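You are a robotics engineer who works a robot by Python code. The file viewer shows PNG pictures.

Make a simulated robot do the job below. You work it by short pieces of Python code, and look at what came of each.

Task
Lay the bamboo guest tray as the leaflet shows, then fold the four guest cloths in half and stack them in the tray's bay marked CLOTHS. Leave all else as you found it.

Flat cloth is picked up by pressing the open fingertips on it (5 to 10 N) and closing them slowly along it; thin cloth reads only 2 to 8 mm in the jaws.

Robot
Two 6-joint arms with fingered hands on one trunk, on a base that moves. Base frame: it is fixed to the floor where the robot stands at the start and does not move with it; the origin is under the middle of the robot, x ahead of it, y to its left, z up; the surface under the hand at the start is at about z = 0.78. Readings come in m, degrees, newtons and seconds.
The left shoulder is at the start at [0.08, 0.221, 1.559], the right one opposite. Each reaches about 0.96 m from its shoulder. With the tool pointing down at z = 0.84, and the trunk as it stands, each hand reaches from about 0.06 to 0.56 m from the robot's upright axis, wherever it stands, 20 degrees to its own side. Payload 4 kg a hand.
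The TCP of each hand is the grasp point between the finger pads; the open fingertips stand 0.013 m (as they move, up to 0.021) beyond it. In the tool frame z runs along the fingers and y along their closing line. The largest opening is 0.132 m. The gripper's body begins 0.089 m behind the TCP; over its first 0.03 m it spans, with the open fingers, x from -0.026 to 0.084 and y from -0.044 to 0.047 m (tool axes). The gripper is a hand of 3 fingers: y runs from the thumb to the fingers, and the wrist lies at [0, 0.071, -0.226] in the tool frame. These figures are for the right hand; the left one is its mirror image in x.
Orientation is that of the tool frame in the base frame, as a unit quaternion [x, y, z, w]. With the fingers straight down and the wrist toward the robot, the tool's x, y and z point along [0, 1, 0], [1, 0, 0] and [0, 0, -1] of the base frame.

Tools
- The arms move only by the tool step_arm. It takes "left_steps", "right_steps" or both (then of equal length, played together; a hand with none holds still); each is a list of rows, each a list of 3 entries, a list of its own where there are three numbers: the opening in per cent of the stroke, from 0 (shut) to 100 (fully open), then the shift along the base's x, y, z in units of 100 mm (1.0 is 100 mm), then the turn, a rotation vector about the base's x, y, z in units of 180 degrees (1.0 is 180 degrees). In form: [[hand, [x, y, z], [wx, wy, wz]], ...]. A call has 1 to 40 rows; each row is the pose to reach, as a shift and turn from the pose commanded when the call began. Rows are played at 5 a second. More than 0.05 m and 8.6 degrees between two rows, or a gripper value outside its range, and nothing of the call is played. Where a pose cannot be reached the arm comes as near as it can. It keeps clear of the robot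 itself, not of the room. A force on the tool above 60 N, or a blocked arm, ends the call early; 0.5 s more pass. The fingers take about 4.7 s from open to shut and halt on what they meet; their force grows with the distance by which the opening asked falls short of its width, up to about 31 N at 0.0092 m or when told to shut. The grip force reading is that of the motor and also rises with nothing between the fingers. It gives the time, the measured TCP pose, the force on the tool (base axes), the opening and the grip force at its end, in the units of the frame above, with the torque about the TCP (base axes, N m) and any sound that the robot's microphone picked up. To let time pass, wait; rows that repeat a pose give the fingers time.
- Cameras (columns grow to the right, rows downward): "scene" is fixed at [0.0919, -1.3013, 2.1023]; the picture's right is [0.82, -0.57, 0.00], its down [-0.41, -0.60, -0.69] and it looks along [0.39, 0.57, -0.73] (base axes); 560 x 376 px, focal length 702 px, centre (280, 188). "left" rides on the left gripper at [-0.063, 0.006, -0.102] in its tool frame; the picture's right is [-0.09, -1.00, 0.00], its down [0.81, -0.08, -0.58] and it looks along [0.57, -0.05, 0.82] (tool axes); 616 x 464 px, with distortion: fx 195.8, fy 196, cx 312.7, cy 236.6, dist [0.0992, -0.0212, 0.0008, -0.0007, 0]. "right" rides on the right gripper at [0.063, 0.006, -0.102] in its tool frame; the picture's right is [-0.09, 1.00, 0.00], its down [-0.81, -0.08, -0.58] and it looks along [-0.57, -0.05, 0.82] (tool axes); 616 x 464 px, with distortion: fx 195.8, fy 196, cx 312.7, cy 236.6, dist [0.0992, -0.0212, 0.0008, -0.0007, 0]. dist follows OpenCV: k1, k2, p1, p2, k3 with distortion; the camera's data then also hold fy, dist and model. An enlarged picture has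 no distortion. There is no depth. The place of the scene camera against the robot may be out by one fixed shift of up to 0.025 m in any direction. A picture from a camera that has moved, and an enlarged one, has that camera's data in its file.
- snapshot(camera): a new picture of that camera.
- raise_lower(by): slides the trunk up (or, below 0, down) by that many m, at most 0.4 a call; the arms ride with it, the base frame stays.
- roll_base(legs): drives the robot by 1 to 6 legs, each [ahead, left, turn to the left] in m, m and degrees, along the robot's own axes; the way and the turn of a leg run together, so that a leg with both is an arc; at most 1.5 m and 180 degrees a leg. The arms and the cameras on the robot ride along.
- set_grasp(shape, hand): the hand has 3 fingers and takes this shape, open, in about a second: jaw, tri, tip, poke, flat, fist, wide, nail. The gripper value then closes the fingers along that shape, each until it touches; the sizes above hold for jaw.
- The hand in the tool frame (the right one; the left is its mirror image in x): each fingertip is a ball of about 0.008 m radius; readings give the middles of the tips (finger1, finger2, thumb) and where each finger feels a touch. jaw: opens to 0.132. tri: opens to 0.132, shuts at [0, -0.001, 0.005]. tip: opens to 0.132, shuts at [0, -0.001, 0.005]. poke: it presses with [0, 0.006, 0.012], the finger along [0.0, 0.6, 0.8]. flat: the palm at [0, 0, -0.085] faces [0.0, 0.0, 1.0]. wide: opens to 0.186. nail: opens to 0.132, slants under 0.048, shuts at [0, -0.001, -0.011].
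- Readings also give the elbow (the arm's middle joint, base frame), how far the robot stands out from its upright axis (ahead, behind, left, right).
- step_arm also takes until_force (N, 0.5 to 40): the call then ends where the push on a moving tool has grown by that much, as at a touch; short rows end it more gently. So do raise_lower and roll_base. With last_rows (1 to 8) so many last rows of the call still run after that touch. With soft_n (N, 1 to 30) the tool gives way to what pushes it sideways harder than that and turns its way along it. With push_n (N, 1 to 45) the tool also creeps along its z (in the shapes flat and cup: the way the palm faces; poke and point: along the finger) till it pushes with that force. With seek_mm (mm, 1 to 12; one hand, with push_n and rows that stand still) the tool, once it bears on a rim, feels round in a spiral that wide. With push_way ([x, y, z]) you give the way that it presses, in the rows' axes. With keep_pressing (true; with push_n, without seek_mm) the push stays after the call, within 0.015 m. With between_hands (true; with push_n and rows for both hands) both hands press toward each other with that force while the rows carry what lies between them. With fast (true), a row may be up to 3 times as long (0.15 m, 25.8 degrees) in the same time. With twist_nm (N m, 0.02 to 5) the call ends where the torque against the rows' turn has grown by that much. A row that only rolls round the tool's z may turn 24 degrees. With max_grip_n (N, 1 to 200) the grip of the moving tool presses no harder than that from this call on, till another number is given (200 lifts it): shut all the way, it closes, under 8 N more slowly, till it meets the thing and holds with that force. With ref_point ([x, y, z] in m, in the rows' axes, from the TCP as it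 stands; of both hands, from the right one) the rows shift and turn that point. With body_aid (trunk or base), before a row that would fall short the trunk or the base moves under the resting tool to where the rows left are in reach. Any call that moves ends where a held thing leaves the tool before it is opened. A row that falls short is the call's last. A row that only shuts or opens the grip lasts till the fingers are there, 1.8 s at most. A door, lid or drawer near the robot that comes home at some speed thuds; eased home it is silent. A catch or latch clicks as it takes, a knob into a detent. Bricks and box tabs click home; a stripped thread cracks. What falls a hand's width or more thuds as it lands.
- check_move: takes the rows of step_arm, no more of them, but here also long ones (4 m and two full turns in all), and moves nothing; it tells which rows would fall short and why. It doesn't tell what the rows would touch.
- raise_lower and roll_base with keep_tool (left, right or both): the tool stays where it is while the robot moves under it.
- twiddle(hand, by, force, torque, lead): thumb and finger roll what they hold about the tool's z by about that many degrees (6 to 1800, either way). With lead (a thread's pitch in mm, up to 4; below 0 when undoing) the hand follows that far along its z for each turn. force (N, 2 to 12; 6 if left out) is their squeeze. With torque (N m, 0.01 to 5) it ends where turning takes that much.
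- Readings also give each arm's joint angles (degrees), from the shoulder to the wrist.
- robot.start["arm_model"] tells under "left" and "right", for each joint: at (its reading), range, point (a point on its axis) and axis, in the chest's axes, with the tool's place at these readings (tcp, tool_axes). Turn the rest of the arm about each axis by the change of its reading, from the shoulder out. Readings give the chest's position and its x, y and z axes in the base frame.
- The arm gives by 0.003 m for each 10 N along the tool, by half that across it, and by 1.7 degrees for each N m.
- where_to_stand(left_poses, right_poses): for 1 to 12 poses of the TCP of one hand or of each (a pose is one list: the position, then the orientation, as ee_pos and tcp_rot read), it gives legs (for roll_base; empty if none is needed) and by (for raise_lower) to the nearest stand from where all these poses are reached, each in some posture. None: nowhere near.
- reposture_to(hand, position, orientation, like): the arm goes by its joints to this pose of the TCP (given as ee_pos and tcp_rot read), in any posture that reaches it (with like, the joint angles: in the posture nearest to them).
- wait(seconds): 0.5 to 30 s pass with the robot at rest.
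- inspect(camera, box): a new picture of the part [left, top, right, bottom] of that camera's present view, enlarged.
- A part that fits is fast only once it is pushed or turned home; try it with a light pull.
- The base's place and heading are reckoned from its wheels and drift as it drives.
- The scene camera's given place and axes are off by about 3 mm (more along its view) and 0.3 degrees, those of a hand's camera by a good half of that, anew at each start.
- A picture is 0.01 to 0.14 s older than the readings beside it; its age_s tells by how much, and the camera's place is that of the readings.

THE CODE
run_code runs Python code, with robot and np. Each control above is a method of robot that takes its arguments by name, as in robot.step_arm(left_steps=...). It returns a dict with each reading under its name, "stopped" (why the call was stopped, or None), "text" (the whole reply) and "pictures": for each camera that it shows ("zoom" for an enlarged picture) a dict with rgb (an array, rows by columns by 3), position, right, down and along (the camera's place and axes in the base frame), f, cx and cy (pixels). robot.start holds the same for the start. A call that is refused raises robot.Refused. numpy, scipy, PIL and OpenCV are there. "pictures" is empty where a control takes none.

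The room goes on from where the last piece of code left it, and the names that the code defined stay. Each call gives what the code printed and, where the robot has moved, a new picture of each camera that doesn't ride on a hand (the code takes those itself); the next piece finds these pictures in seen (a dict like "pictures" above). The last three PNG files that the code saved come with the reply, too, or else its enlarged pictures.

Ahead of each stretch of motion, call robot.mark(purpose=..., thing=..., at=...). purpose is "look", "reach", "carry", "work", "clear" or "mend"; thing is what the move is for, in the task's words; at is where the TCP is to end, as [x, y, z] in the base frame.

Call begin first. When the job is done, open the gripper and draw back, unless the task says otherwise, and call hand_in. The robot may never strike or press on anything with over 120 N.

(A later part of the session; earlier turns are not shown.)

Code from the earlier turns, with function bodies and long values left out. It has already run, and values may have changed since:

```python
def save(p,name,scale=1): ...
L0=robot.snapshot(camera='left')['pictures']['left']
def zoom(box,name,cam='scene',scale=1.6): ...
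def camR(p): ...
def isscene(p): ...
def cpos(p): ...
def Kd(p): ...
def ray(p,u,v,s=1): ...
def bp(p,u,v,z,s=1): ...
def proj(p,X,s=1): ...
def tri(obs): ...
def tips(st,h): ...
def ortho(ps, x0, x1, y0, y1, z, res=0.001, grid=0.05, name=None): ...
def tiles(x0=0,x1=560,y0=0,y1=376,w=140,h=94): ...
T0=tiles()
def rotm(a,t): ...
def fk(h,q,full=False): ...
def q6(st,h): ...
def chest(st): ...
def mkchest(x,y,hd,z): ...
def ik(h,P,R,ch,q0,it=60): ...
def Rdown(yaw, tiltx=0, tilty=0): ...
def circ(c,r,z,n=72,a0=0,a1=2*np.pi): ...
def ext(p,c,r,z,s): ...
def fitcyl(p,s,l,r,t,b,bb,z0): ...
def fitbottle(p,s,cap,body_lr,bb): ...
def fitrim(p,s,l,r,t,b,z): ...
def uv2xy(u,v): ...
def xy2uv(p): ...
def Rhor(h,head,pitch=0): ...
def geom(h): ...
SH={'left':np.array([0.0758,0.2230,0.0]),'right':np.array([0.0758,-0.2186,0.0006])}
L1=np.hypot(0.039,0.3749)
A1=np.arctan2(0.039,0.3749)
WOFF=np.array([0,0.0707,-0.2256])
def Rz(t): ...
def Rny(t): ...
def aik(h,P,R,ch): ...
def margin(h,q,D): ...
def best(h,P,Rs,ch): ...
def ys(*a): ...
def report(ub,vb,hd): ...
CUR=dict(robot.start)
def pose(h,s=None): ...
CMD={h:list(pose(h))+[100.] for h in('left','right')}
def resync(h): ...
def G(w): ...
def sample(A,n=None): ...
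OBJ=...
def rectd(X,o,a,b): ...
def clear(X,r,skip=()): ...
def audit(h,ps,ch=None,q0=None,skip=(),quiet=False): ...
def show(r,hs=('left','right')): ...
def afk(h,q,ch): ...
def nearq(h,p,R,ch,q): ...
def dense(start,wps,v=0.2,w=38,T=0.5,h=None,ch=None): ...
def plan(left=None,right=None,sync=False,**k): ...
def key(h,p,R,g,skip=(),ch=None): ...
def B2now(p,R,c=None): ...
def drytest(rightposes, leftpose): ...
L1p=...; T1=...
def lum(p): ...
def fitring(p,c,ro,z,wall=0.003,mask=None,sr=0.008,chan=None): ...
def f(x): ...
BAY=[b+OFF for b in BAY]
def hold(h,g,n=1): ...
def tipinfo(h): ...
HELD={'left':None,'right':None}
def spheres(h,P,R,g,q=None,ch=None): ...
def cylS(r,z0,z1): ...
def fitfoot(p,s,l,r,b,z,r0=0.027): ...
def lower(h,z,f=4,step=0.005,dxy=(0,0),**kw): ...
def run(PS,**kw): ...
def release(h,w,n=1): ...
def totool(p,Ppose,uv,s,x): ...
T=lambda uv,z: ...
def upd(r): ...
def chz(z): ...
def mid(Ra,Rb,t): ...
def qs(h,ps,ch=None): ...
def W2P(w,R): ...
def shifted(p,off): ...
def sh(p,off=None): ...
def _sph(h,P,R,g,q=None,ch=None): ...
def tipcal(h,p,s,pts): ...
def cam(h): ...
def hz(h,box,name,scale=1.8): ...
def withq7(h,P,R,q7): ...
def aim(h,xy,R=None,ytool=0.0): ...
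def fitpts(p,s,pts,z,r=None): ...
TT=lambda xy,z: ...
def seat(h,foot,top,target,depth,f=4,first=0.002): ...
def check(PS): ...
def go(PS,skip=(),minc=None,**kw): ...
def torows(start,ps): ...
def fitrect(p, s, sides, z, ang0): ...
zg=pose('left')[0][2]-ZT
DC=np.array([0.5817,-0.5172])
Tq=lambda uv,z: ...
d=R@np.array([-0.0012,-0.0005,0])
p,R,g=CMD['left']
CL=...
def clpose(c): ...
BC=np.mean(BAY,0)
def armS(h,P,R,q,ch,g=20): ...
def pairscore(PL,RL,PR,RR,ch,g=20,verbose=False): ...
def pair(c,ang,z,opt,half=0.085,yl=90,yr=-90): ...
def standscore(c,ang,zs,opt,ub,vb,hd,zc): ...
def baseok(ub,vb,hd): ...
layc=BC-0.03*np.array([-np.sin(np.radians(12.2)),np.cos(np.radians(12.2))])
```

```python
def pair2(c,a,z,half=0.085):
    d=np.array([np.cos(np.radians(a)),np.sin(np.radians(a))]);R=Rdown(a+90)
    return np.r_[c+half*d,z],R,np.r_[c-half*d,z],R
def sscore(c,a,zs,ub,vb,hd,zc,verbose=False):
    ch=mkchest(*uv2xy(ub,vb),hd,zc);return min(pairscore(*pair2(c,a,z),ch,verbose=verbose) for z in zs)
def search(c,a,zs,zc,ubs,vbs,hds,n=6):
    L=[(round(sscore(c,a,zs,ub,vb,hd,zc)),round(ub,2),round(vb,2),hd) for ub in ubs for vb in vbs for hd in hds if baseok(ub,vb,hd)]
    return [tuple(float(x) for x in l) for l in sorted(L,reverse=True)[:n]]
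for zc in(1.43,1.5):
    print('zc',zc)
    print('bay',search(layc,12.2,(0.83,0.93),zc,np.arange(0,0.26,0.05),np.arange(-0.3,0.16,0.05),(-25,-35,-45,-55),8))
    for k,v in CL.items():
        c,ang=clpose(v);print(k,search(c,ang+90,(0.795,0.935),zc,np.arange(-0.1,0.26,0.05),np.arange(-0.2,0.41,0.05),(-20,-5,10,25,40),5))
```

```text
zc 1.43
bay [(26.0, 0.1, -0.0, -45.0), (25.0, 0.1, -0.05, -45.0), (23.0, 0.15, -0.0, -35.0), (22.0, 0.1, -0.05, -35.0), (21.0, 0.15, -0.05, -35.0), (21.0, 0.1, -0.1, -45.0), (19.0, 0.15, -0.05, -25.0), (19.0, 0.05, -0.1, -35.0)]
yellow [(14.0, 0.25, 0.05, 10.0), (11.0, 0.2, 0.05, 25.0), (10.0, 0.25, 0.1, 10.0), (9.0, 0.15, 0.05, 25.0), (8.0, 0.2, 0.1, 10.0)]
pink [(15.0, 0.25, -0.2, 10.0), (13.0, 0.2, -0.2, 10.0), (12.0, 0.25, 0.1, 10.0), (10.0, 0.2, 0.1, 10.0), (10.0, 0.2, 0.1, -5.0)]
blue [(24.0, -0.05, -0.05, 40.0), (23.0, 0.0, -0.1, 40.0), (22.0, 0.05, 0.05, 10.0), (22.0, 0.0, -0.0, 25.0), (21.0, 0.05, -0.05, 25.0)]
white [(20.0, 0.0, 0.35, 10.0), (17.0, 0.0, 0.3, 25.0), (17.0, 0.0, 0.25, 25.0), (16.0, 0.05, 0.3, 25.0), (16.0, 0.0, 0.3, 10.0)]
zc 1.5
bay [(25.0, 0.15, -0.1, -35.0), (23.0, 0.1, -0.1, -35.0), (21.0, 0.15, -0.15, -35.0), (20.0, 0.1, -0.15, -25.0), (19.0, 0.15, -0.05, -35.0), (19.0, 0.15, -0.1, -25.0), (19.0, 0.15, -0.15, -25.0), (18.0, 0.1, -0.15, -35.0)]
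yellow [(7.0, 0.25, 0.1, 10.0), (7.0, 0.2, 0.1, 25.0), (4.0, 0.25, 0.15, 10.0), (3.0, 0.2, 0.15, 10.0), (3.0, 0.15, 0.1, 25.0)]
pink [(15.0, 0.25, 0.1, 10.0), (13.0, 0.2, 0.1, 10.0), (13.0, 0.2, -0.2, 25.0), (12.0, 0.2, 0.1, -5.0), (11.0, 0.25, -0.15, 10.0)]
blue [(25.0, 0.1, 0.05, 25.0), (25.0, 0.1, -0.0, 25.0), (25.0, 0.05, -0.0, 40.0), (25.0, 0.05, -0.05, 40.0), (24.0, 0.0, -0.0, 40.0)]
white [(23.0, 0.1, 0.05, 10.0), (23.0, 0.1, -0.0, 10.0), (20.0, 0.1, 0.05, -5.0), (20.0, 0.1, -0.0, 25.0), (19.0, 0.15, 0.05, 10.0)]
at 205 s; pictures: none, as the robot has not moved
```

```python
def sscore(c,a,zs,ub,vb,hd,zc,verbose=False):
    ch=mkchest(*uv2xy(ub,vb),hd,zc);m=99
    for z in zs:
        A_=pair2(c,a,z)
        sl=aik('left',A_[0],A_[1],ch)[0];sr=aik('right',A_[2],A_[3],ch)[0]
        if not sl or not sr or sl[0][5]<0 or sr[0][5]>0: return -99
        m=min(m,pairscore(*A_,ch,verbose=verbose))
    return m
for zc in(1.43,1.48):
    print('zc',zc)
    print('bay',search(layc,12.2,(0.83,0.93),zc,np.arange(0.05,0.26,0.05),np.arange(-0.25,0.06,0.05),(-15,-25,-35,-45),6))
    for k,v in CL.items():
        c,ang=clpose(v)
        for a,hds in((ang+90,(15,25,35,45,55,65)),(ang,(-15,-25,-35,-45))):
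            print(k,round(a),search(c,a,(0.795,0.93),zc,np.arange(-0.05,0.26,0.05),np.arange(-0.45,0.36,0.05),hds,6))
```

```text
zc 1.43
bay [(26.0, 0.1, -0.0, -45.0), (25.0, 0.1, -0.05, -45.0), (23.0, 0.15, -0.0, -35.0), (22.0, 0.1, -0.05, -35.0), (21.0, 0.15, -0.05, -35.0), (21.0, 0.1, -0.1, -45.0)]
yellow 101 [(15.0, 0.25, 0.05, 15.0), (15.0, 0.2, -0.0, 35.0), (11.0, 0.2, 0.05, 25.0), (10.0, 0.2, 0.05, 35.0), (10.0, 0.15, 0.05, 25.0), (9.0, 0.2, 0.05, 15.0)]
yellow 11 [(-99.0, 0.2, 0.2, -15.0), (-99.0, 0.2, 0.15, -15.0), (-99.0, 0.2, 0.1, -15.0), (-99.0, 0.2, 0.05, -15.0), (-99.0, 0.2, -0.0, -15.0), (-99.0, 0.2, -0.05, -15.0)]
pink 96 [(21.0, 0.2, -0.3, 35.0), (20.0, 0.25, -0.25, 15.0), (16.0, 0.2, -0.25, 25.0), (15.0, 0.2, -0.25, 35.0), (14.0, 0.25, -0.2, 15.0), (12.0, 0.2, -0.2, 15.0)]
pink 6 [(-31.0, 0.2, 0.2, -15.0), (-41.0, 0.15, 0.2, -15.0), (-42.0, 0.2, 0.15, -15.0), (-43.0, 0.15, 0.2, -25.0), (-52.0, 0.15, 0.15, -15.0), (-57.0, 0.2, 0.1, -15.0)]
blue 95 [(25.0, 0.05, -0.0, 15.0), (25.0, -0.05, -0.05, 35.0), (24.0, 0.0, -0.0, 15.0), (23.0, 0.0, -0.05, 35.0), (22.0, 0.05, 0.05, 15.0), (22.0, 0.0, -0.0, 25.0)]
blue 5 [(-53.0, 0.15, 0.15, -35.0), (-54.0, 0.1, 0.2, -45.0), (-68.0, 0.2, 0.2, -15.0), (-71.0, 0.1, 0.25, -35.0), (-73.0, 0.1, 0.2, -15.0), (-74.0, 0.15, 0.2, -15.0)]
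white 100 [(26.0, 0.05, -0.35, 25.0), (25.0, 0.05, -0.4, 35.0), (25.0, 0.0, -0.4, 45.0), (24.0, 0.05, -0.3, 15.0), (23.0, 0.05, -0.35, 35.0), (22.0, 0.1, -0.35, 25.0)]
white 10 [(16.0, 0.0, 0.35, -45.0), (15.0, -0.05, 0.35, -35.0), (13.0, 0.0, 0.35, -35.0), (13.0, -0.05, 0.35, -25.0), (11.0, -0.05, 0.35, -45.0), (10.0, 0.05, 0.3, -45.0)]
zc 1.48
bay [(26.0, 0.15, -0.05, -35.0), (24.0, 0.1, -0.1, -35.0), (23.0, 0.15, -0.1, -35.0), (22.0, 0.1, -0.1, -45.0), (21.0, 0.2, -0.1, -15.0), (21.0, 0.15, -0.1, -25.0)]
yellow 101 [(12.0, 0.2, 0.05, 35.0), (10.0, 0.25, 0.1, 15.0), (8.0, 0.2, 0.1, 15.0), (8.0, 0.2, 0.05, 25.0), (8.0, 0.2, -0.0, 35.0), (6.0, 0.2, 0.1, 25.0)]
yellow 11 [(-99.0, 0.2, 0.2, -15.0), (-99.0, 0.2, 0.15, -15.0), (-99.0, 0.2, 0.1, -15.0), (-99.0, 0.2, 0.05, -15.0), (-99.0, 0.2, -0.0, -15.0), (-99.0, 0.2, -0.05, -15.0)]
pink 96 [(16.0, 0.25, -0.2, 15.0), (13.0, 0.2, -0.25, 35.0), (12.0, 0.2, -0.2, 35.0), (12.0, 0.2, -0.2, 25.0), (10.0, 0.15, -0.2, 25.0), (8.0, 0.25, -0.15, 15.0)]
pink 6 [(-36.0, 0.2, 0.2, -15.0), (-50.0, 0.2, 0.15, -15.0), (-65.0, 0.2, 0.1, -15.0), (-99.0, 0.2, 0.05, -15.0), (-99.0, 0.2, -0.0, -15.0), (-99.0, 0.2, -0.05, -15.0)]
blue 95 [(27.0, 0.05, -0.0, 25.0), (26.0, 0.1, 0.05, 15.0), (26.0, 0.05, 0.05, 15.0), (25.0, 0.05, -0.05, 35.0), (24.0, 0.05, -0.0, 35.0), (24.0, 0.0, -0.0, 35.0)]
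blue 5 [(-66.0, 0.1, 0.2, -15.0), (-68.0, 0.15, 0.2, -15.0), (-70.0, 0.05, 0.2, -15.0), (-71.0, 0.2, 0.2, -15.0), (-71.0, 0.1, 0.25, -35.0), (-71.0, -0.05, 0.35, -25.0)]
white 100 [(27.0, 0.1, -0.3, 25.0), (26.0, 0.05, -0.35, 35.0), (25.0, 0.1, -0.3, 15.0), (25.0, 0.1, -0.35, 35.0), (25.0, 0.05, -0.35, 45.0), (24.0, 0.1, -0.25, 15.0)]
white 10 [(19.0, 0.0, 0.35, -35.0), (19.0, 0.0, 0.35, -45.0), (16.0, 0.05, 0.3, -45.0), (14.0, 0.05, 0.3, -35.0), (14.0, 0.0, 0.3, -35.0), (14.0, -0.05, 0.35, -35.0)]
at 205 s; pictures: none, as the robot has not moved
```

```python
BA=12.2;bn=np.array([-np.sin(np.radians(BA)),np.cos(np.radians(BA))])
def bayscore(ub,vb,hd,zc=1.429,verbose=False):
    return min(sscore(BC+bn*s,BA,(z,),ub,vb,hd,zc,verbose) for s,z in((0.14,0.91),(0.05,0.90),(-0.035,0.83),(-0.035,0.92)))
L=[(round(bayscore(ub,vb,hd)),round(ub,3),round(vb,3),hd) for ub in np.arange(0.075,0.23,0.025) for vb in np.arange(-0.15,0.06,0.025) for hd in(-20,-25,-30,-35,-40) if baseok(ub,vb,hd)]
print([tuple(map(float,l)) for l in sorted(L,reverse=True)[:10]])
c,ang=clpose(CL['white'])
print(search(c,ang+90,(0.795,0.93),1.429,np.arange(0.025,0.16,0.025),np.arange(-0.35,-0.19,0.025),(5,10,15,20,25),10))
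```

```text
[(16.0, 0.15, 0.025, -40.0), (16.0, 0.125, 0.025, -40.0), (16.0, 0.1, -0.0, -40.0), (15.0, 0.125, -0.0, -40.0), (14.0, 0.15, -0.0, -40.0), (14.0, 0.125, -0.0, -35.0), (13.0, 0.15, 0.05, -40.0), (13.0, 0.15, 0.025, -35.0), (13.0, 0.15, -0.0, -35.0), (13.0, 0.125, -0.025, -40.0)]
[(27.0, 0.05, -0.32, 15.0), (26.0, 0.05, -0.35, 25.0), (25.0, 0.08, -0.32, 20.0), (25.0, 0.05, -0.32, 20.0), (24.0, 0.08, -0.3, 20.0), (24.0, 0.08, -0.35, 25.0), (24.0, 0.05, -0.3, 15.0), (24.0, 0.05, -0.3, 10.0), (24.0, 0.05, -0.35, 20.0), (24.0, 0.02, -0.27, 5.0)]
at 205 s; pictures: none, as the robot has not moved
```

```python
def bayscore(ub,vb,hd,zc=1.429,verbose=False):
    return min(sscore(BC+bn*s,a,(z,),ub,vb,hd,zc,verbose) for s,z,a in((0.14,0.91,22),(0.06,0.90,13),(-0.035,0.83,BA),(-0.035,0.92,BA)))
BS=[(bayscore(ub,vb,hd),ub,vb,hd) for ub in np.arange(0.0,0.23,0.025) for vb in np.arange(-0.3,0.08,0.025) for hd in(-10,-15,-20,-25,-30,-35,-40,-45) if baseok(ub,vb,hd)]
BS=[b for b in BS if b[0]>=11];print(len(BS));print(np.array(sorted(BS,key=lambda b:b[2]))[:12])
PSt={}
for k in CL:
    c,ang=clpose(CL[k]);uc,vc=xy2uv(c)
    S=[(sscore(c,ang+90,(0.795,0.93),ub,vb,hd,1.429),ub,vb,hd) for ub in np.arange(0.0,0.26,0.025) for vb in np.arange(vc-0.42,vc-0.15,0.025) for hd in(0,10,20,30,40) if baseok(ub,vb,hd)]
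    S=[s for s in S if s[0]>=11];PSt[k]=S
    C=sorted((np.hypot(s[1]-b[1],s[2]-b[2])+0.003*abs(s[3]-b[3])-0.004*(min(s[0],18)+min(b[0],18)),s,b) for s in S for b in BS)
    for x in C[:3]: print(k,np.array(x[1]),np.array(x[2]))
```

```text
93
[[ 11.0799   0.125   -0.125  -35.    ]
 [ 11.3691   0.15    -0.125  -40.    ]
 [ 11.08     0.075   -0.1    -20.    ]
 [ 12.4836   0.075   -0.1    -25.    ]
 [ 12.0101   0.075   -0.1    -30.    ]
 [ 11.1373   0.1     -0.1    -25.    ]
 [ 12.6019   0.1     -0.1    -30.    ]
 [ 14.2034   0.1     -0.1    -35.    ]
 [ 12.4718   0.1     -0.1    -40.    ]
 [ 11.3205   0.125   -0.1    -30.    ]
 [ 12.8362   0.125   -0.1    -35.    ]
 [ 14.4665   0.125   -0.1    -40.    ]]
yellow [13.4512  0.2    -0.0088 30.    ] [ 11.0759   0.2     -0.05   -15.    ]
yellow [13.4512  0.2    -0.0088 30.    ] [ 15.1487   0.175   -0.025  -25.    ]
yellow [13.4512  0.2    -0.0088 30.    ] [ 11.0321   0.175   -0.025  -20.    ]
pink [12.2705  0.225  -0.1577  0.    ] [ 11.0759   0.2     -0.05   -15.    ]
pink [11.2623  0.2    -0.1577  0.    ] [ 11.0759   0.2     -0.05   -15.    ]
pink [11.2623  0.2    -0.1577  0.    ] [ 11.3305   0.175   -0.05   -15.    ]
blue [17.0455  0.1     0.0327 10.    ] [ 18.8241   0.1      0.025  -45.    ]
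blue [16.131   0.075   0.0577  0.    ] [ 18.8241   0.1      0.025  -45.    ]
blue [14.9473  0.1    -0.0173 20.    ] [ 19.3105   0.1     -0.025  -35.    ]
white [14.3629  0.025  -0.1943  0.    ] [ 11.08    0.075  -0.1   -20.   ]
white [18.1633  0.025  -0.2193  0.    ] [ 11.08    0.075  -0.1   -20.   ]
white [14.3629  0.025  -0.1943  0.    ] [ 12.4836   0.075   -0.1    -25.    ]
at 205 s; pictures: none, as the robot has not moved
```

```python
OBJ['dish']=(DC,0.05,0.82)
cW,angW=clpose(CL['white']);cW=cW+[-0.003,0.005]
SW=(0.06,-0.26,10.0);print(sscore(cW,angW+90,(0.795,0.93),*SW,1.429,True))
def chnow(): return chest(CUR)
def base(): return np.array(CUR['robot x, y, heading'])
def tonow(p,R,stand):
    b=base();xy=uv2xy(*stand[:2]);Rr=Rz(np.radians(b[2]-stand[2]))
    return np.r_[b[:2],0]+Rr@(np.array(p)-np.r_[xy,0]),Rr@R
A_=pair2(cW,angW+90,0.875)
pl,Rl=tonow(A_[0],A_[1],SW);pr,Rr=tonow(A_[2],A_[3],SW);print(pl,pr,aik('left',pl,Rl,chnow())[0][0],aik('right',pr,Rr,chnow())[0][0])
def pairgap(PS):
    ch=chnow();out=[]
    for a,b in zip(PS['left'],PS['right']): out.append(pairscore(a[0],a[1],b[0],b[1],ch,g=max(a[2],b[2])))
    return np.round(out)
p,R,g=CMD['left']
WL=[dict(p=[p[0],p[1],0.885],v=0.15),dict(p=[0.62,-0.33,0.915],R=Rdown(70)),dict(p=[0.64,-0.05,0.90],R=Rdown(135)),dict(p=pl,R=Rl,g=G(0.055))]
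Pm,Rm=afk('right',[75,-5,112,0,-78,0],chnow());Pm2,Rm2=afk('right',[10,-12,125,-28,-85,-110],chnow());print(Pm,Pm2)
WR=[dict(p=Pm,R=Rm,j=1),dict(p=Pm2,R=Rm2,j=1),dict(p=pr,R=Rr,j=1,g=G(0.055))]
PS=plan(left=WL,right=WR,w=39,v=0.22)
for h in PS: audit(h,PS[h]);print(np.c_[qs(h,PS[h])[:,:6],[a[0] for a in PS[h]]][::3])
print(pairgap(PS));r=check(PS)
```

```text
[ 34. -16. 106.  25. -58. 139.] [ -61.   17.   69.  -37.  -69. -110.] joint margin 33 arm gap 38
[ 34. -14. 127.  21. -79. 149.] [ -61.   17.   91.  -34.  -87. -123.] joint margin 20 arm gap 39
20.147034095824296
[0.5922 0.1487 0.875 ] [ 0.6218 -0.0187  0.875 ] [ 32.3605 -15.2241 118.616   21.5366 -69.3901 146.4721] [ -60.5995   15.9708   83.6502  -34.7444  -79.3753 -119.3486]
[ 0.6121 -0.9675  0.9688] [ 0.7599 -0.516   0.9328]
left 56 rows; margin 7 at 3 [ -61.   26.   70.   39. -108.   78.] jump 7 end [ 32. -15. 119.  22. -69. 146.] | near: {'table': (37, 0), 'bay': (28, 5), 'green': (35, 0), 'orange': (24, 0), 'dish': (-3, 0)}
[[ -63.       31.       53.       37.     -101.       67.        0.5815   -0.5185    0.8299]
 [ -61.       26.       70.       39.     -108.       78.        0.5851   -0.5007    0.8856]
 [ -54.       15.       90.       41.     -105.       95.        0.5998   -0.4286    0.8993]
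 [ -46.        6.      104.       40.      -99.      109.        0.6149   -0.3545    0.911 ]
 [ -34.       -4.      114.       37.      -94.      118.        0.6247   -0.2644    0.9115]
 [ -19.      -11.      121.       35.      -89.      123.        0.6317   -0.1662    0.9062]
 [  -2.      -15.      123.       33.      -84.      127.        0.6378   -0.0685    0.9008]
 [  12.      -17.      123.       30.      -78.      133.        0.6238    0.0174    0.8915]
 [  26.      -17.      121.       25.      -73.      140.        0.6039    0.0998    0.8811]
 [  32.      -15.      119.       22.      -69.      146.        0.5922    0.1487    0.875 ]
 [  32.      -15.      119.       22.      -69.      146.        0.5922    0.1487    0.875 ]
 [  32.      -15.      119.       22.      -69.      146.        0.5922    0.1487    0.875 ]
 [  32.      -15.      119.       22.      -69.      146.        0.5922    0.1487    0.875 ]
 [  32.      -15.      119.       22.      -69.      146.        0.5922    0.1487    0.875 ]
 [  32.      -15.      119.       22.      -69.      146.        0.5922    0.1487    0.875 ]
 [  32.      -15.      119.       22.      -69.      146.        0.5922    0.1487    0.875 ]
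 [  32.      -15.      119.       22.      -69.      146.        0.5922    0.1487    0.875 ]
 [  32.      -15.      119.       22.      -69.      146.        0.5922    0.1487    0.875 ]
 [  32.      -15.      119.       22.      -69.      146.        0.5922    0.1487    0.875 ]]
right 56 rows; margin 5 at 0 [102.  -4. 117.  36. -94. 121.] jump 7 end [ -61.   16.   84.  -35.  -79. -119.] | near: {'bay': (18, 48), 'bluecup': (29, 44), 'pbrush': (-8, 36), 'bbrush': (-6, 39)}
[[ 102.       -4.      117.       36.      -94.      121.        0.4396   -0.8624    0.9293]
 [  98.       -4.      117.       31.      -92.      103.        0.439    -0.8923    0.9248]
 [  94.       -4.      116.       25.      -89.       83.        0.4486   -0.9257    0.9287]
 [  89.       -4.      115.       19.      -87.       64.        0.4709   -0.9537    0.9392]
 [  85.       -5.      114.       13.      -84.       45.        0.5046   -0.9723    0.952 ]
 [  81.       -5.      113.        8.      -82.       26.        0.5467   -0.9791    0.9629]
 [  77.       -5.      112.        2.      -79.        8.        0.5926   -0.9732    0.9684]
 [  70.       -6.      113.       -2.      -78.       -9.        0.6557   -0.9381    0.9702]
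 [  61.       -7.      115.       -6.      -79.      -23.        0.721    -0.8766    0.9693]
 [  52.       -8.      117.      -10.      -80.      -39.        0.7684   -0.8051    0.9643]
 [  43.       -9.      118.      -14.      -81.      -54.        0.796    -0.73      0.9565]
 [  34.       -9.      120.      -18.      -82.      -69.        0.8044   -0.6578    0.9475]
 [  25.      -10.      122.      -21.      -83.      -84.        0.7963   -0.5939    0.9393]
 [  16.      -11.      124.      -25.      -84.     -100.        0.7763   -0.5424    0.934 ]
 [   3.      -10.      121.      -29.      -85.     -111.        0.7749   -0.4736    0.9233]
 [ -15.       -2.      111.      -30.      -83.     -113.        0.7919   -0.3472    0.9014]
 [ -31.        4.      101.      -32.      -82.     -115.        0.7673   -0.2205    0.887 ]
 [ -47.       10.       92.      -33.      -81.     -117.        0.7056   -0.1064    0.8785]
 [ -60.       16.       84.      -35.      -79.     -119.        0.6291   -0.0249    0.8752]]
[ 5.  6.  8.  7.  7.  9. 10. 12. 14. 16. 17. 19. 21. 23. 25. 26. 25. 25. 24. 24. 24. 24. 24. 25. 26. 27. 26. 26. 26. 26. 26. 26. 26. 26. 26. 26. 25.
 24. 24. 23. 23. 23. 26. 26. 26. 26. 26. 26. 26. 26. 26. 26. 26. 26. 26. 26.]
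check: right hand would fall short: row 25, 26, 27, 28 (row 25: the arm is stretched; short by 0.044 m and 176.0 degrees; no clear posture reaches the last pose from here; it does with the base 0.071 m ahead and 0.071 to the left and the trunk moved by 0.15; it does with the tool turned by [5.0, -30.0, 0.0] degrees about the base axes; with body_aid the robot looks for a place from which the rows are in reach)
left fingertips at the last pose, as now bent (base frame): [[0.554, 0.154, 0.869], [0.559, 0.131, 0.87], [0.63, 0.156, 0.871]]
right fingertips at the last pose, as now bent (base frame): [[0.584, -0.036, 0.868], [0.58, -0.013, 0.869], [0.664, -0.01, 0.87]]
at 205 s; pictures: scene
```

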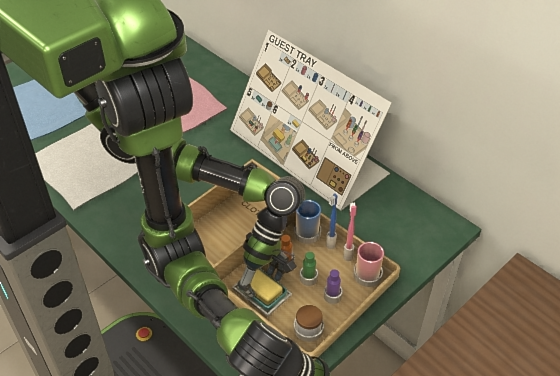

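```python
WL=[dict(p=[p[0],p[1],0.885],v=0.15),dict(p=[0.62,-0.33,0.915],R=Rdown(70)),dict(p=[0.64,-0.05,0.90],R=Rdown(135)),dict(p=pl,R=Rl,g=G(0.055))]
Pm,Rm=afk('right',[66,-3,114,-8,-80,-30],chnow());print(Pm)
WR=[dict(p=Pm,R=Rm,j=1)]
PS=plan(left=WL,right=WR,w=39,v=0.22)
audit('left',PS['left'][2:]);audit('right',PS['right'])
assert 'every row' in check(PS)['text']
def drive(stand,corr=(0,0)):
    b=base();xy=uv2xy(*stand[:2])+corr;th=np.radians(stand[2]-b[2]);d=Rz(-np.radians(b[2])-th/2)[:2,:2]@(xy-b[:2])/(np.sinc(th/2/np.pi))
    return [float(d[0]),float(d[1]),float(np.degrees(th))]
def drive_audit(leg):
    b=base();C={}
    for s in np.linspace(0,1,15):
        th=np.radians(leg[2])*s;d=Rz(np.radians(b[2])+th/2)[:2,:2]@np.array(leg[:2])*s*np.sinc(th/2/np.pi);Rr=Rz(th)
        for h in CMD:
            X,r=spheres(h,*CMD[h],q6(CUR,h),chnow());X=(X-np.r_[b[:2],0])@Rr.T+np.r_[b[:2]+d,0]
            for k,v in clear(X,r).items(): C[k]=min(C.get(k,9),v)
    print('drive',np.round(leg,3),{k:round(v*1000) for k,v in C.items() if v<0.06});return min(C.values())
def dodrive(leg):
    b=base();r=upd(robot.roll_base(legs=[leg]));b2=base()
    for h in CMD: resync(h)
    print('base',b2,xy2uv(b2),'stopped',r['stopped'],'t',r['time']);return r
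robot.mark(purpose='reach',thing='white cloth',at=[*cW,0.797])
run(PS)
za=zoom([225,250,305,322],'a.png',scale=2)
leg=drive(SW)
if drive_audit(leg)>0.03: dodrive(leg)
save(cam('left'),'l.png',1.5)
```

```text
[ 0.7008 -0.9206  0.9888]
left 26 rows; margin 7 at 1 [ -61.   26.   70.   39. -108.   78.] jump 10 end [ 32. -15. 119.  22. -69. 146.] | near: {'bay': (28, 3), 'orange': (26, 2), 'dish': (38, 0)}
right 28 rows; margin 5 at 0 [102.  -4. 117.  36. -94. 121.] jump 6 end [ 66.  -3. 114.  -8. -80. -30.] | near: {}
check: every row is in reach
t 210.7 stopped: None
  left [0.5929 0.1493 0.8752] err [0.7 0.6 0.2] aerr 0.3 F [-0.2, -0.7, 0.8] gap 0.056 grip 0.1
  right [ 0.7013 -0.9188  0.9875] err [ 0.5  1.8 -1.3] aerr 0.3 F [-0.1, -4.2, 0.5] gap 0.0656 grip 0.1
   left joints allow a turn about the tool's z of: [70.0, -20.0] / right joints allow a turn about the tool's z of: [220.0, -110.0]
drive [-0.167  0.07   0.   ] {}
base [ 0.1035 -0.2388 10.    ] [ 0.0618 -0.2528] stopped None t 212.4
at 212 s; pictures: scene, a.png, l.png
```

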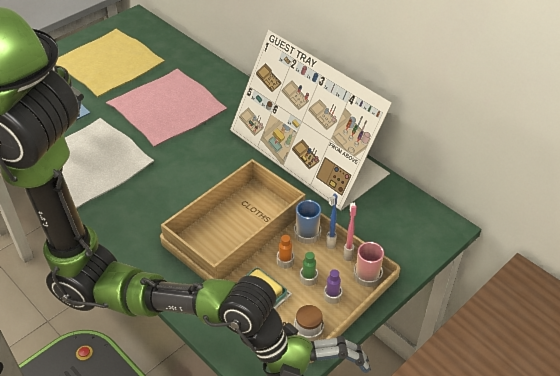

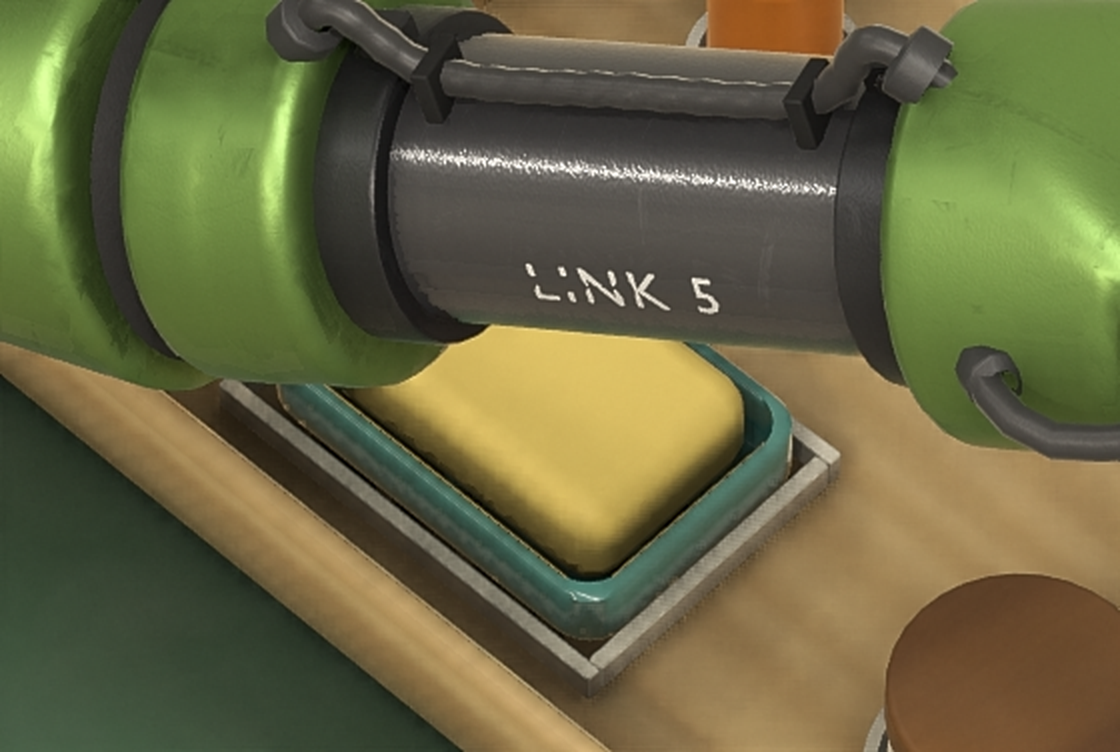

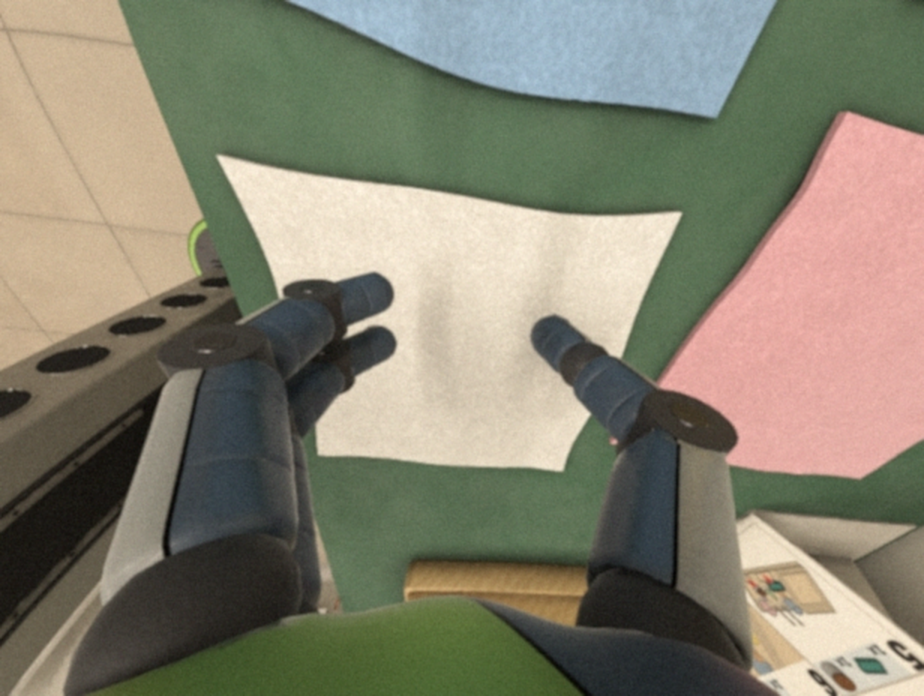

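```python
Lw=cam('left')
cs=np.array([bp(Lw,*uv,0.7845,1.5)[:2] for uv in[(683,212),(564,471),(318,456),(216,155)]]);print(cs,cs-np.array(CL['white']),[np.linalg.norm(cs[i]-cs[(i+1)%4]) for i in range(4)])
ml=(cs[0]+cs[3])/2;mr=(cs[1]+cs[2])/2;cW=(ml+mr)/2;aW=np.degrees(np.arctan2(*(ml-mr)[[1,0]]));print(cW,aW)
A_=pair2(cW,aW,0.84)
Pm2,Rm2=afk('right',[10,-10,122,-30,-85,-110],chnow())
WR=[dict(p=Pm2,R=Rm2,j=1),dict(p=A_[2]+[0,-0.01,0.04],R=A_[3],j=1,g=G(0.055)),dict(p=A_[2],v=0.1)]
PS=plan(right=WR,w=39,v=0.22);n=len(PS['right'])
PL=plan(left=[dict(p=A_[0],R=A_[1],t=0.8)])['left'];PS['left']=[tuple(CMD['left'])]*(n-len(PL))+PL
for h in PS: audit(h,PS[h])
print(pairgap(PS));r=check(PS)
```

```text
[[ 0.5338  0.2531]
 [ 0.5808  0.0053]
 [ 0.3286 -0.0373]
 [ 0.283   0.2097]] [[-0.0002  0.0101]
 [ 0.0008  0.0053]
 [-0.0034  0.0067]
 [-0.006   0.0077]] [np.float64(0.2522037754089192), np.float64(0.25576580016491207), np.float64(0.2511861986478031), np.float64(0.2545070208023262)]
[0.4315 0.1077] 100.60875528282685
right 34 rows; margin 25 at 16 [  13.  -10.  122.  -29.  -85. -106.] jump 6 end [ -61.   15.   79.  -36.  -75. -116.] | near: {'bay': (24, 23), 'orange': (40, 18)}
left 34 rows; margin 25 at 0 [ 32. -15. 119.  21. -69. 147.] jump 1 end [ 33. -16. 114.  22. -64. 144.] | near: {}
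[25. 25. 25. 25. 25. 25. 25. 25. 25. 25. 25. 25. 25. 25. 25. 25. 25. 25. 25. 25. 25. 25. 25. 25. 25. 25. 25. 25. 25. 26. 27. 27. 28. 28.]
check: every row is in reach
at 212 s; pictures: scene
```

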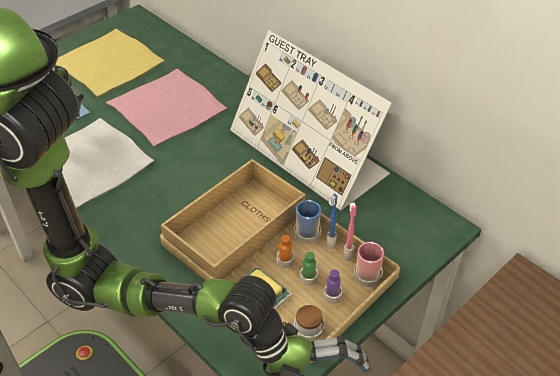

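```python
A_=pair2(cW,aW,0.84)
print(A_[0],A_[2], PS['left'][-1][0],PS['right'][-1][0],PS['left'][-1][2],PS['right'][-1][2])
robot.mark(purpose='reach',thing='white guest cloth',at=[float(x) for x in A_[2]])
r=go(PS,minc=0.0)
pl=cam('left');pr=cam('right');save(pl,'l.png',1.5);save(pr,'r.png',1.5)
```

```text
[0.4159 0.1913 0.84  ] [0.4472 0.0242 0.84  ] [0.4159 0.1913 0.84  ] [0.4472 0.0242 0.84  ] 41.66666666666665 41.66666666666666
right 34 rows; margin 25 at 16 [  13.  -10.  122.  -29.  -85. -106.] jump 6 end [ -61.   15.   79.  -36.  -75. -116.] | near: {'bay': (24, 23), 'orange': (40, 18)}
left 34 rows; margin 25 at 0 [ 32. -15. 119.  21. -69. 147.] jump 1 end [ 33. -16. 114.  22. -64. 144.] | near: {}
check: every row is in reach
t 220.4 stopped: None
  right [0.444  0.0246 0.8418] err [-3.2  0.4  1.8] aerr 0.3 F [0.1, 0.1, 0.0] gap 0.0556 grip 0.1
  left [0.4134 0.1919 0.8409] err [-2.5  0.6  0.9] aerr 0.4 F [0.4, -0.2, 0.9] gap 0.056 grip 0.1
   left joints allow a turn about the tool's z of: [80.0, -20.0] / right joints allow a turn about the tool's z of: [80.0, -40.0]
at 220 s; pictures: scene, l.png, r.png
```

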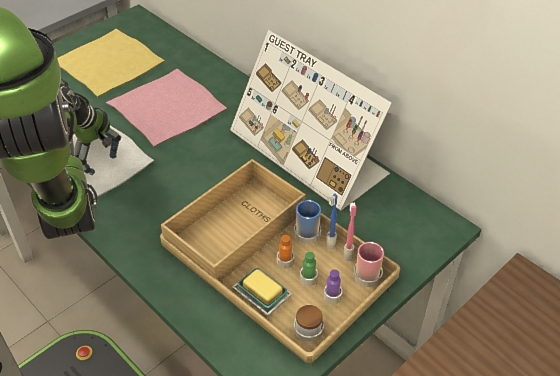

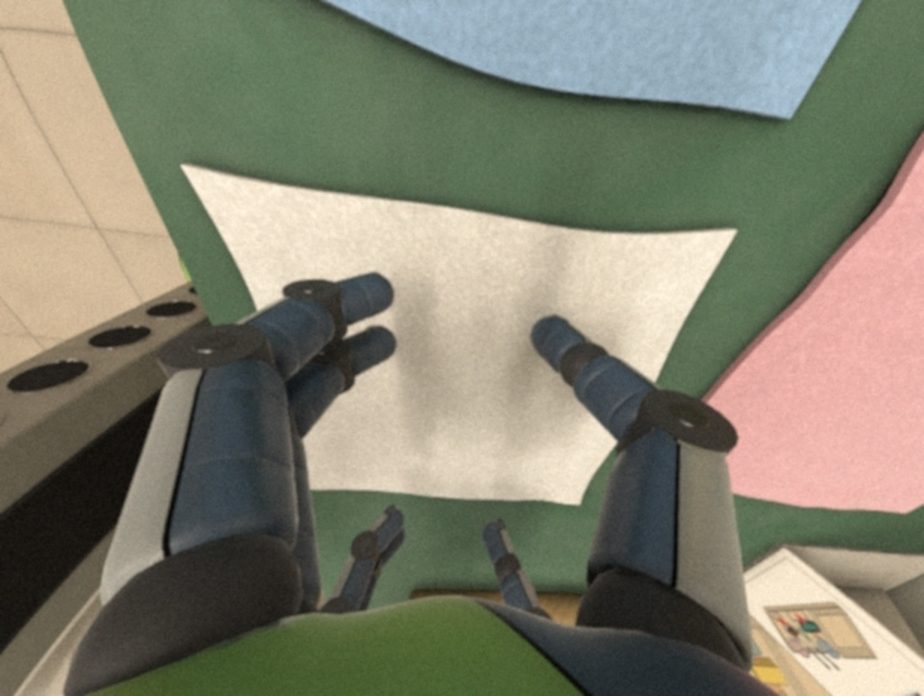

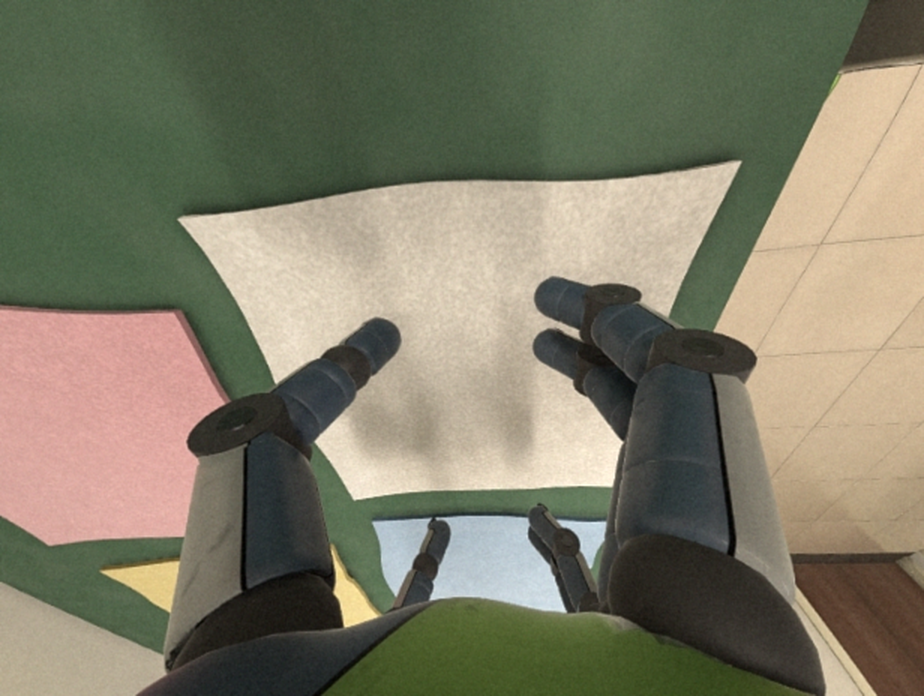

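```python
rr=robot.snapshot(camera='right');print(rr.keys());print(rr['text'][:600])
for nm,p,pts in(('L',pl,[(737,230),(581,504),(182,165)]),('R',pr,[(178,217),(741,161),(354,499)])):
    print(nm,[np.round(bp(p,u,v,0.783,1.5)[:2],4) for u,v in pts])
print(CUR['left_fingertips'],CUR['right_fingertips'])
```

```text
dict_keys(['stopped', 'text', 'taken', 'pictures'])
taken
L [array([0.5348, 0.2522]), array([0.5827, 0.0029]), array([0.2826, 0.209 ])]
R [array([0.5831, 0.0068]), array([ 0.3298, -0.0384]), array([0.5343, 0.2527])]
[[-0.0118, 0.036, 0.0061], [0.0115, 0.0359, 0.0051], [-0.0009, -0.0366, 0.0037]] [[0.0118, 0.0364, 0.005], [-0.0126, 0.0358, 0.0053], [0.0006, -0.0374, 0.0045]]
at 220 s; pictures: none, as the robot has not moved
```

```python
cW=np.mean([[0.5345,0.2524],[0.5825,0.005],[0.3295,-0.038],[0.2828,0.2093]],0);print(cW)
A_=pair2(cW,aW,0.801)
robot.mark(purpose='reach',thing='white guest cloth',at=[float(x) for x in A_[2]])
PS=plan(left=[dict(p=A_[0],R=A_[1])],right=[dict(p=A_[2],R=A_[3])],v=0.06,sync=True)
print(len(PS['left']))
r=run(PS)
g=CMD['left'][2]
r=run({h:hold(h,g,5) for h in('left','right')},push_n=7)
print(r['text'])
```

```text
[0.4323 0.1072]
6
t 222.0 stopped: None
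  left [0.4142 0.1912 0.8019] err [-2.5  0.5  0.9] aerr 0.4 F [-0.3, -0.4, 0.6] gap 0.056 grip 0.1
  right [0.4449 0.0237 0.8027] err [-3.1  0.1  1.7] aerr 0.3 F [0.3, 0.2, 0.0] gap 0.0556 grip 0.0
   left joints allow a turn about the tool's z of: [90.0, -20.0] / right joints allow a turn about the tool's z of: [300.0, -40.0]
t 223.5 stopped: None
  left [0.4142 0.1913 0.7969] err [-2.5  0.6 -4.1] aerr 0.2 F [-1.0, -0.6, 6.1] gap 0.0562 grip 0.1
  right [0.4448 0.024  0.7962] err [-3.2  0.4 -4.8] aerr 0.3 F [-0.3, -1.4, 6.9] gap 0.056 grip 0.1
   left_mean force: [-0.37, -0.61, 4.02] / right_mean force: [0.26, -0.68, 3.96] / left joints allow a turn about the tool's z of: [90.0, -20.0] / right joints allow a turn about the tool's z of: [300.0, -40.0]
time: 223.5
left_ee_pos: [0.4142, 0.1913, 0.7969]
left_tcp_rot: [0.769, -0.639, 0.002, 0.0]
left_ft_force: [-1.0, -0.6, 6.1]
left_mean force: [-0.37, -0.61, 4.02]
left_ft_torque: [0.12, 0.2, -0.06]
left_finger_gap: 0.0562
left_finger_force: 0.1
left_shape: jaw
left_fingertips: [[-0.0121, 0.0356, 0.0045], [0.0115, 0.0359, 0.0051], [-0.0009, -0.0366, 0.0037]]
left_joint angles: [33.1, -16.1, 0.0, 106.5, 24.3, -57.5, 140.6]
left_elbow: [0.094, -0.055, 1.058]
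right_ee_pos: [0.4448, 0.024, 0.7962]
right_tcp_rot: [0.768, -0.64, 0.0, 0.002]
right_ft_force: [-0.3, -1.4, 6.9]
right_mean force: [0.26, -0.68, 3.96]
right_ft_torque: [-0.1, 0.11, 0.03]
right_finger_gap: 0.056
right_finger_force: 0.1
right_shape: jaw
right_fingertips: [[0.0118, 0.0364, 0.005], [-0.0126, 0.0358, 0.0053], [0.0006, -0.0374, 0.0045]]
right_joint angles: [-61.1, 16.4, 0.0, 70.2, -36.7, -69.0, -111.4]
right_elbow: [0.265, -0.309, 1.08]
left joints allow a turn about the tool's z of: [90.0, -20.0]
right joints allow a turn about the tool's z of: [300.0, -40.0]
trunk travel left (down, up): [-0.682, 0.158]
robot x, y, heading: [0.1005, -0.2418, 9.7]
stands out: [0.46, 0.29, 0.46, 0.32]
chest position: [0.1023, -0.2394, 1.4291]
chest axes: [[0.9851, 0.1718, -0.0003], [-0.1718, 0.9851, -0.0004], [0.0002, 0.0005, 1.0]]
at 224 s; pictures: scene
```

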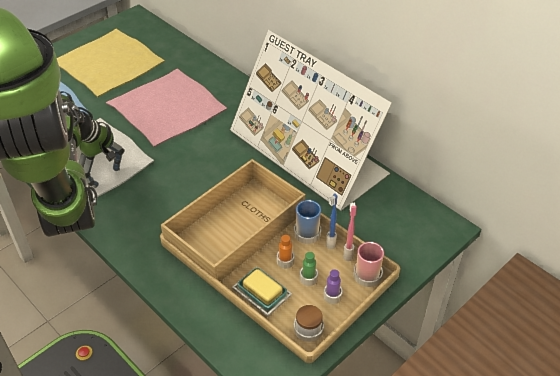

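```python
robot.mark(purpose='work',thing='white guest cloth',at=[float(x) for x in CMD['right'][0]])
def closerows(h,w0,step=0.004,extra=2):
    ws=list(np.arange(w0-step,0.0035,-step))+[0]*(1+extra)
    return [(CMD[h][0],CMD[h][1],G(w)) for w in ws]
r=run({h:closerows(h,0.055) for h in('left','right')},push_n=7,max_grip_n=15)
print({k:v for k,v in r.items() if 'touch' in k or 'fingertips' in k})
pl=cam('left');pr=cam('right');save(pl,'l.png',1.5);save(pr,'r.png',1.5)
```

```text
t 230.2 stopped: None
  left [0.4127 0.1906 0.7954] err [-1.5 -0.7 -1.5] aerr 0.4 F [-3.4, -1.0, 7.0] gap 0.012 grip 15.1
  right [0.4435 0.0242 0.7947] err [-1.3  0.2 -1.5] aerr 0.2 F [-3.3, -1.7, 7.8] gap 0.0128 grip 14.9
   left_mean force: [-2.2, -1.09, 6.8] / right_mean force: [-1.78, -0.17, 6.74] / left joints allow a turn about the tool's z of: [90.0, -20.0] / right joints allow a turn about the tool's z of: [300.0, -40.0]
{'left_fingertips': [[-0.0114, 0.0117, 0.0048], [0.0115, 0.0114, 0.0036], [-0.0006, -0.0089, 0.0022]], 'right_fingertips': [[0.0111, 0.012, 0.0038], [-0.012, 0.012, 0.0038], [-0.0005, -0.0094, 0.0014]]}
at 230 s; pictures: scene, l.png, r.png
```

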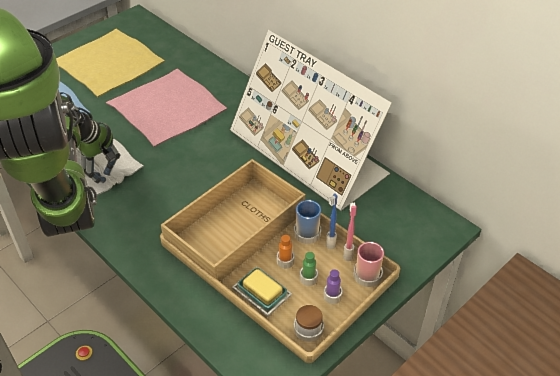

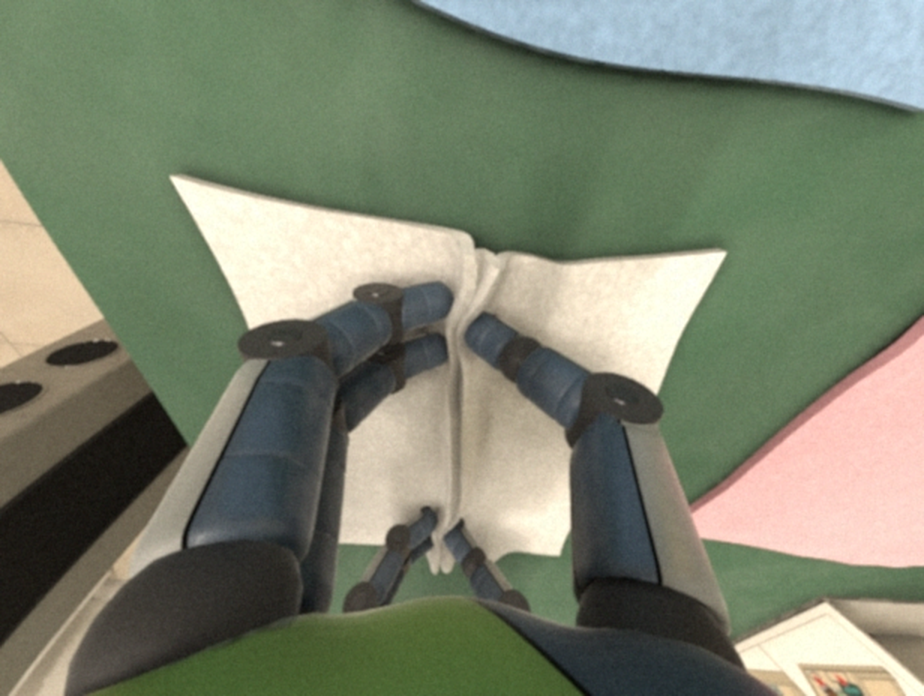

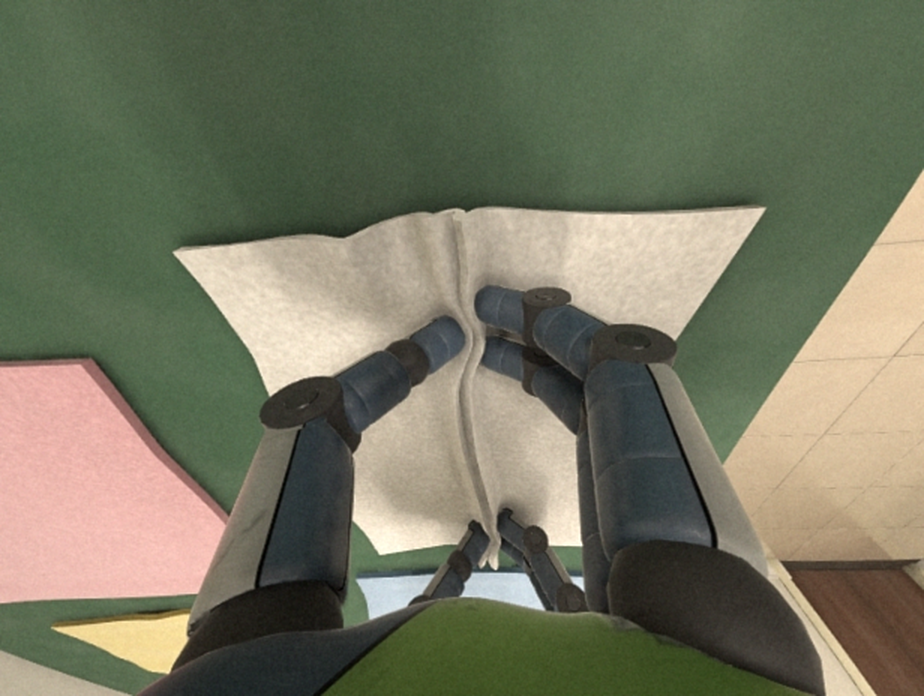

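```python
a=hz('left',[230,120,390,240],'a.png',scale=1.3);b=hz('right',[230,120,390,240],'b.png',scale=1.3)
c=zoom([60,100,180,220],'c.png',scale=1.3)
for nm,p,pts in(('L',pl,[(726,251),(561,555),(171,176)]),('R',pr,[(174,251),(766,207),(380,554)])):
    print(nm,[np.round(bp(p,u,v,0.783,1.5)[:2],4) for u,v in pts])
```

```text
L [array([0.4976, 0.2451]), array([ 0.5504, -0.0011]), array([0.3112, 0.2157])]
R [array([0.5496, 0.0053]), array([ 0.3478, -0.0268]), array([0.4966, 0.2479])]
at 230 s; pictures: a.png, b.png, c.png
```

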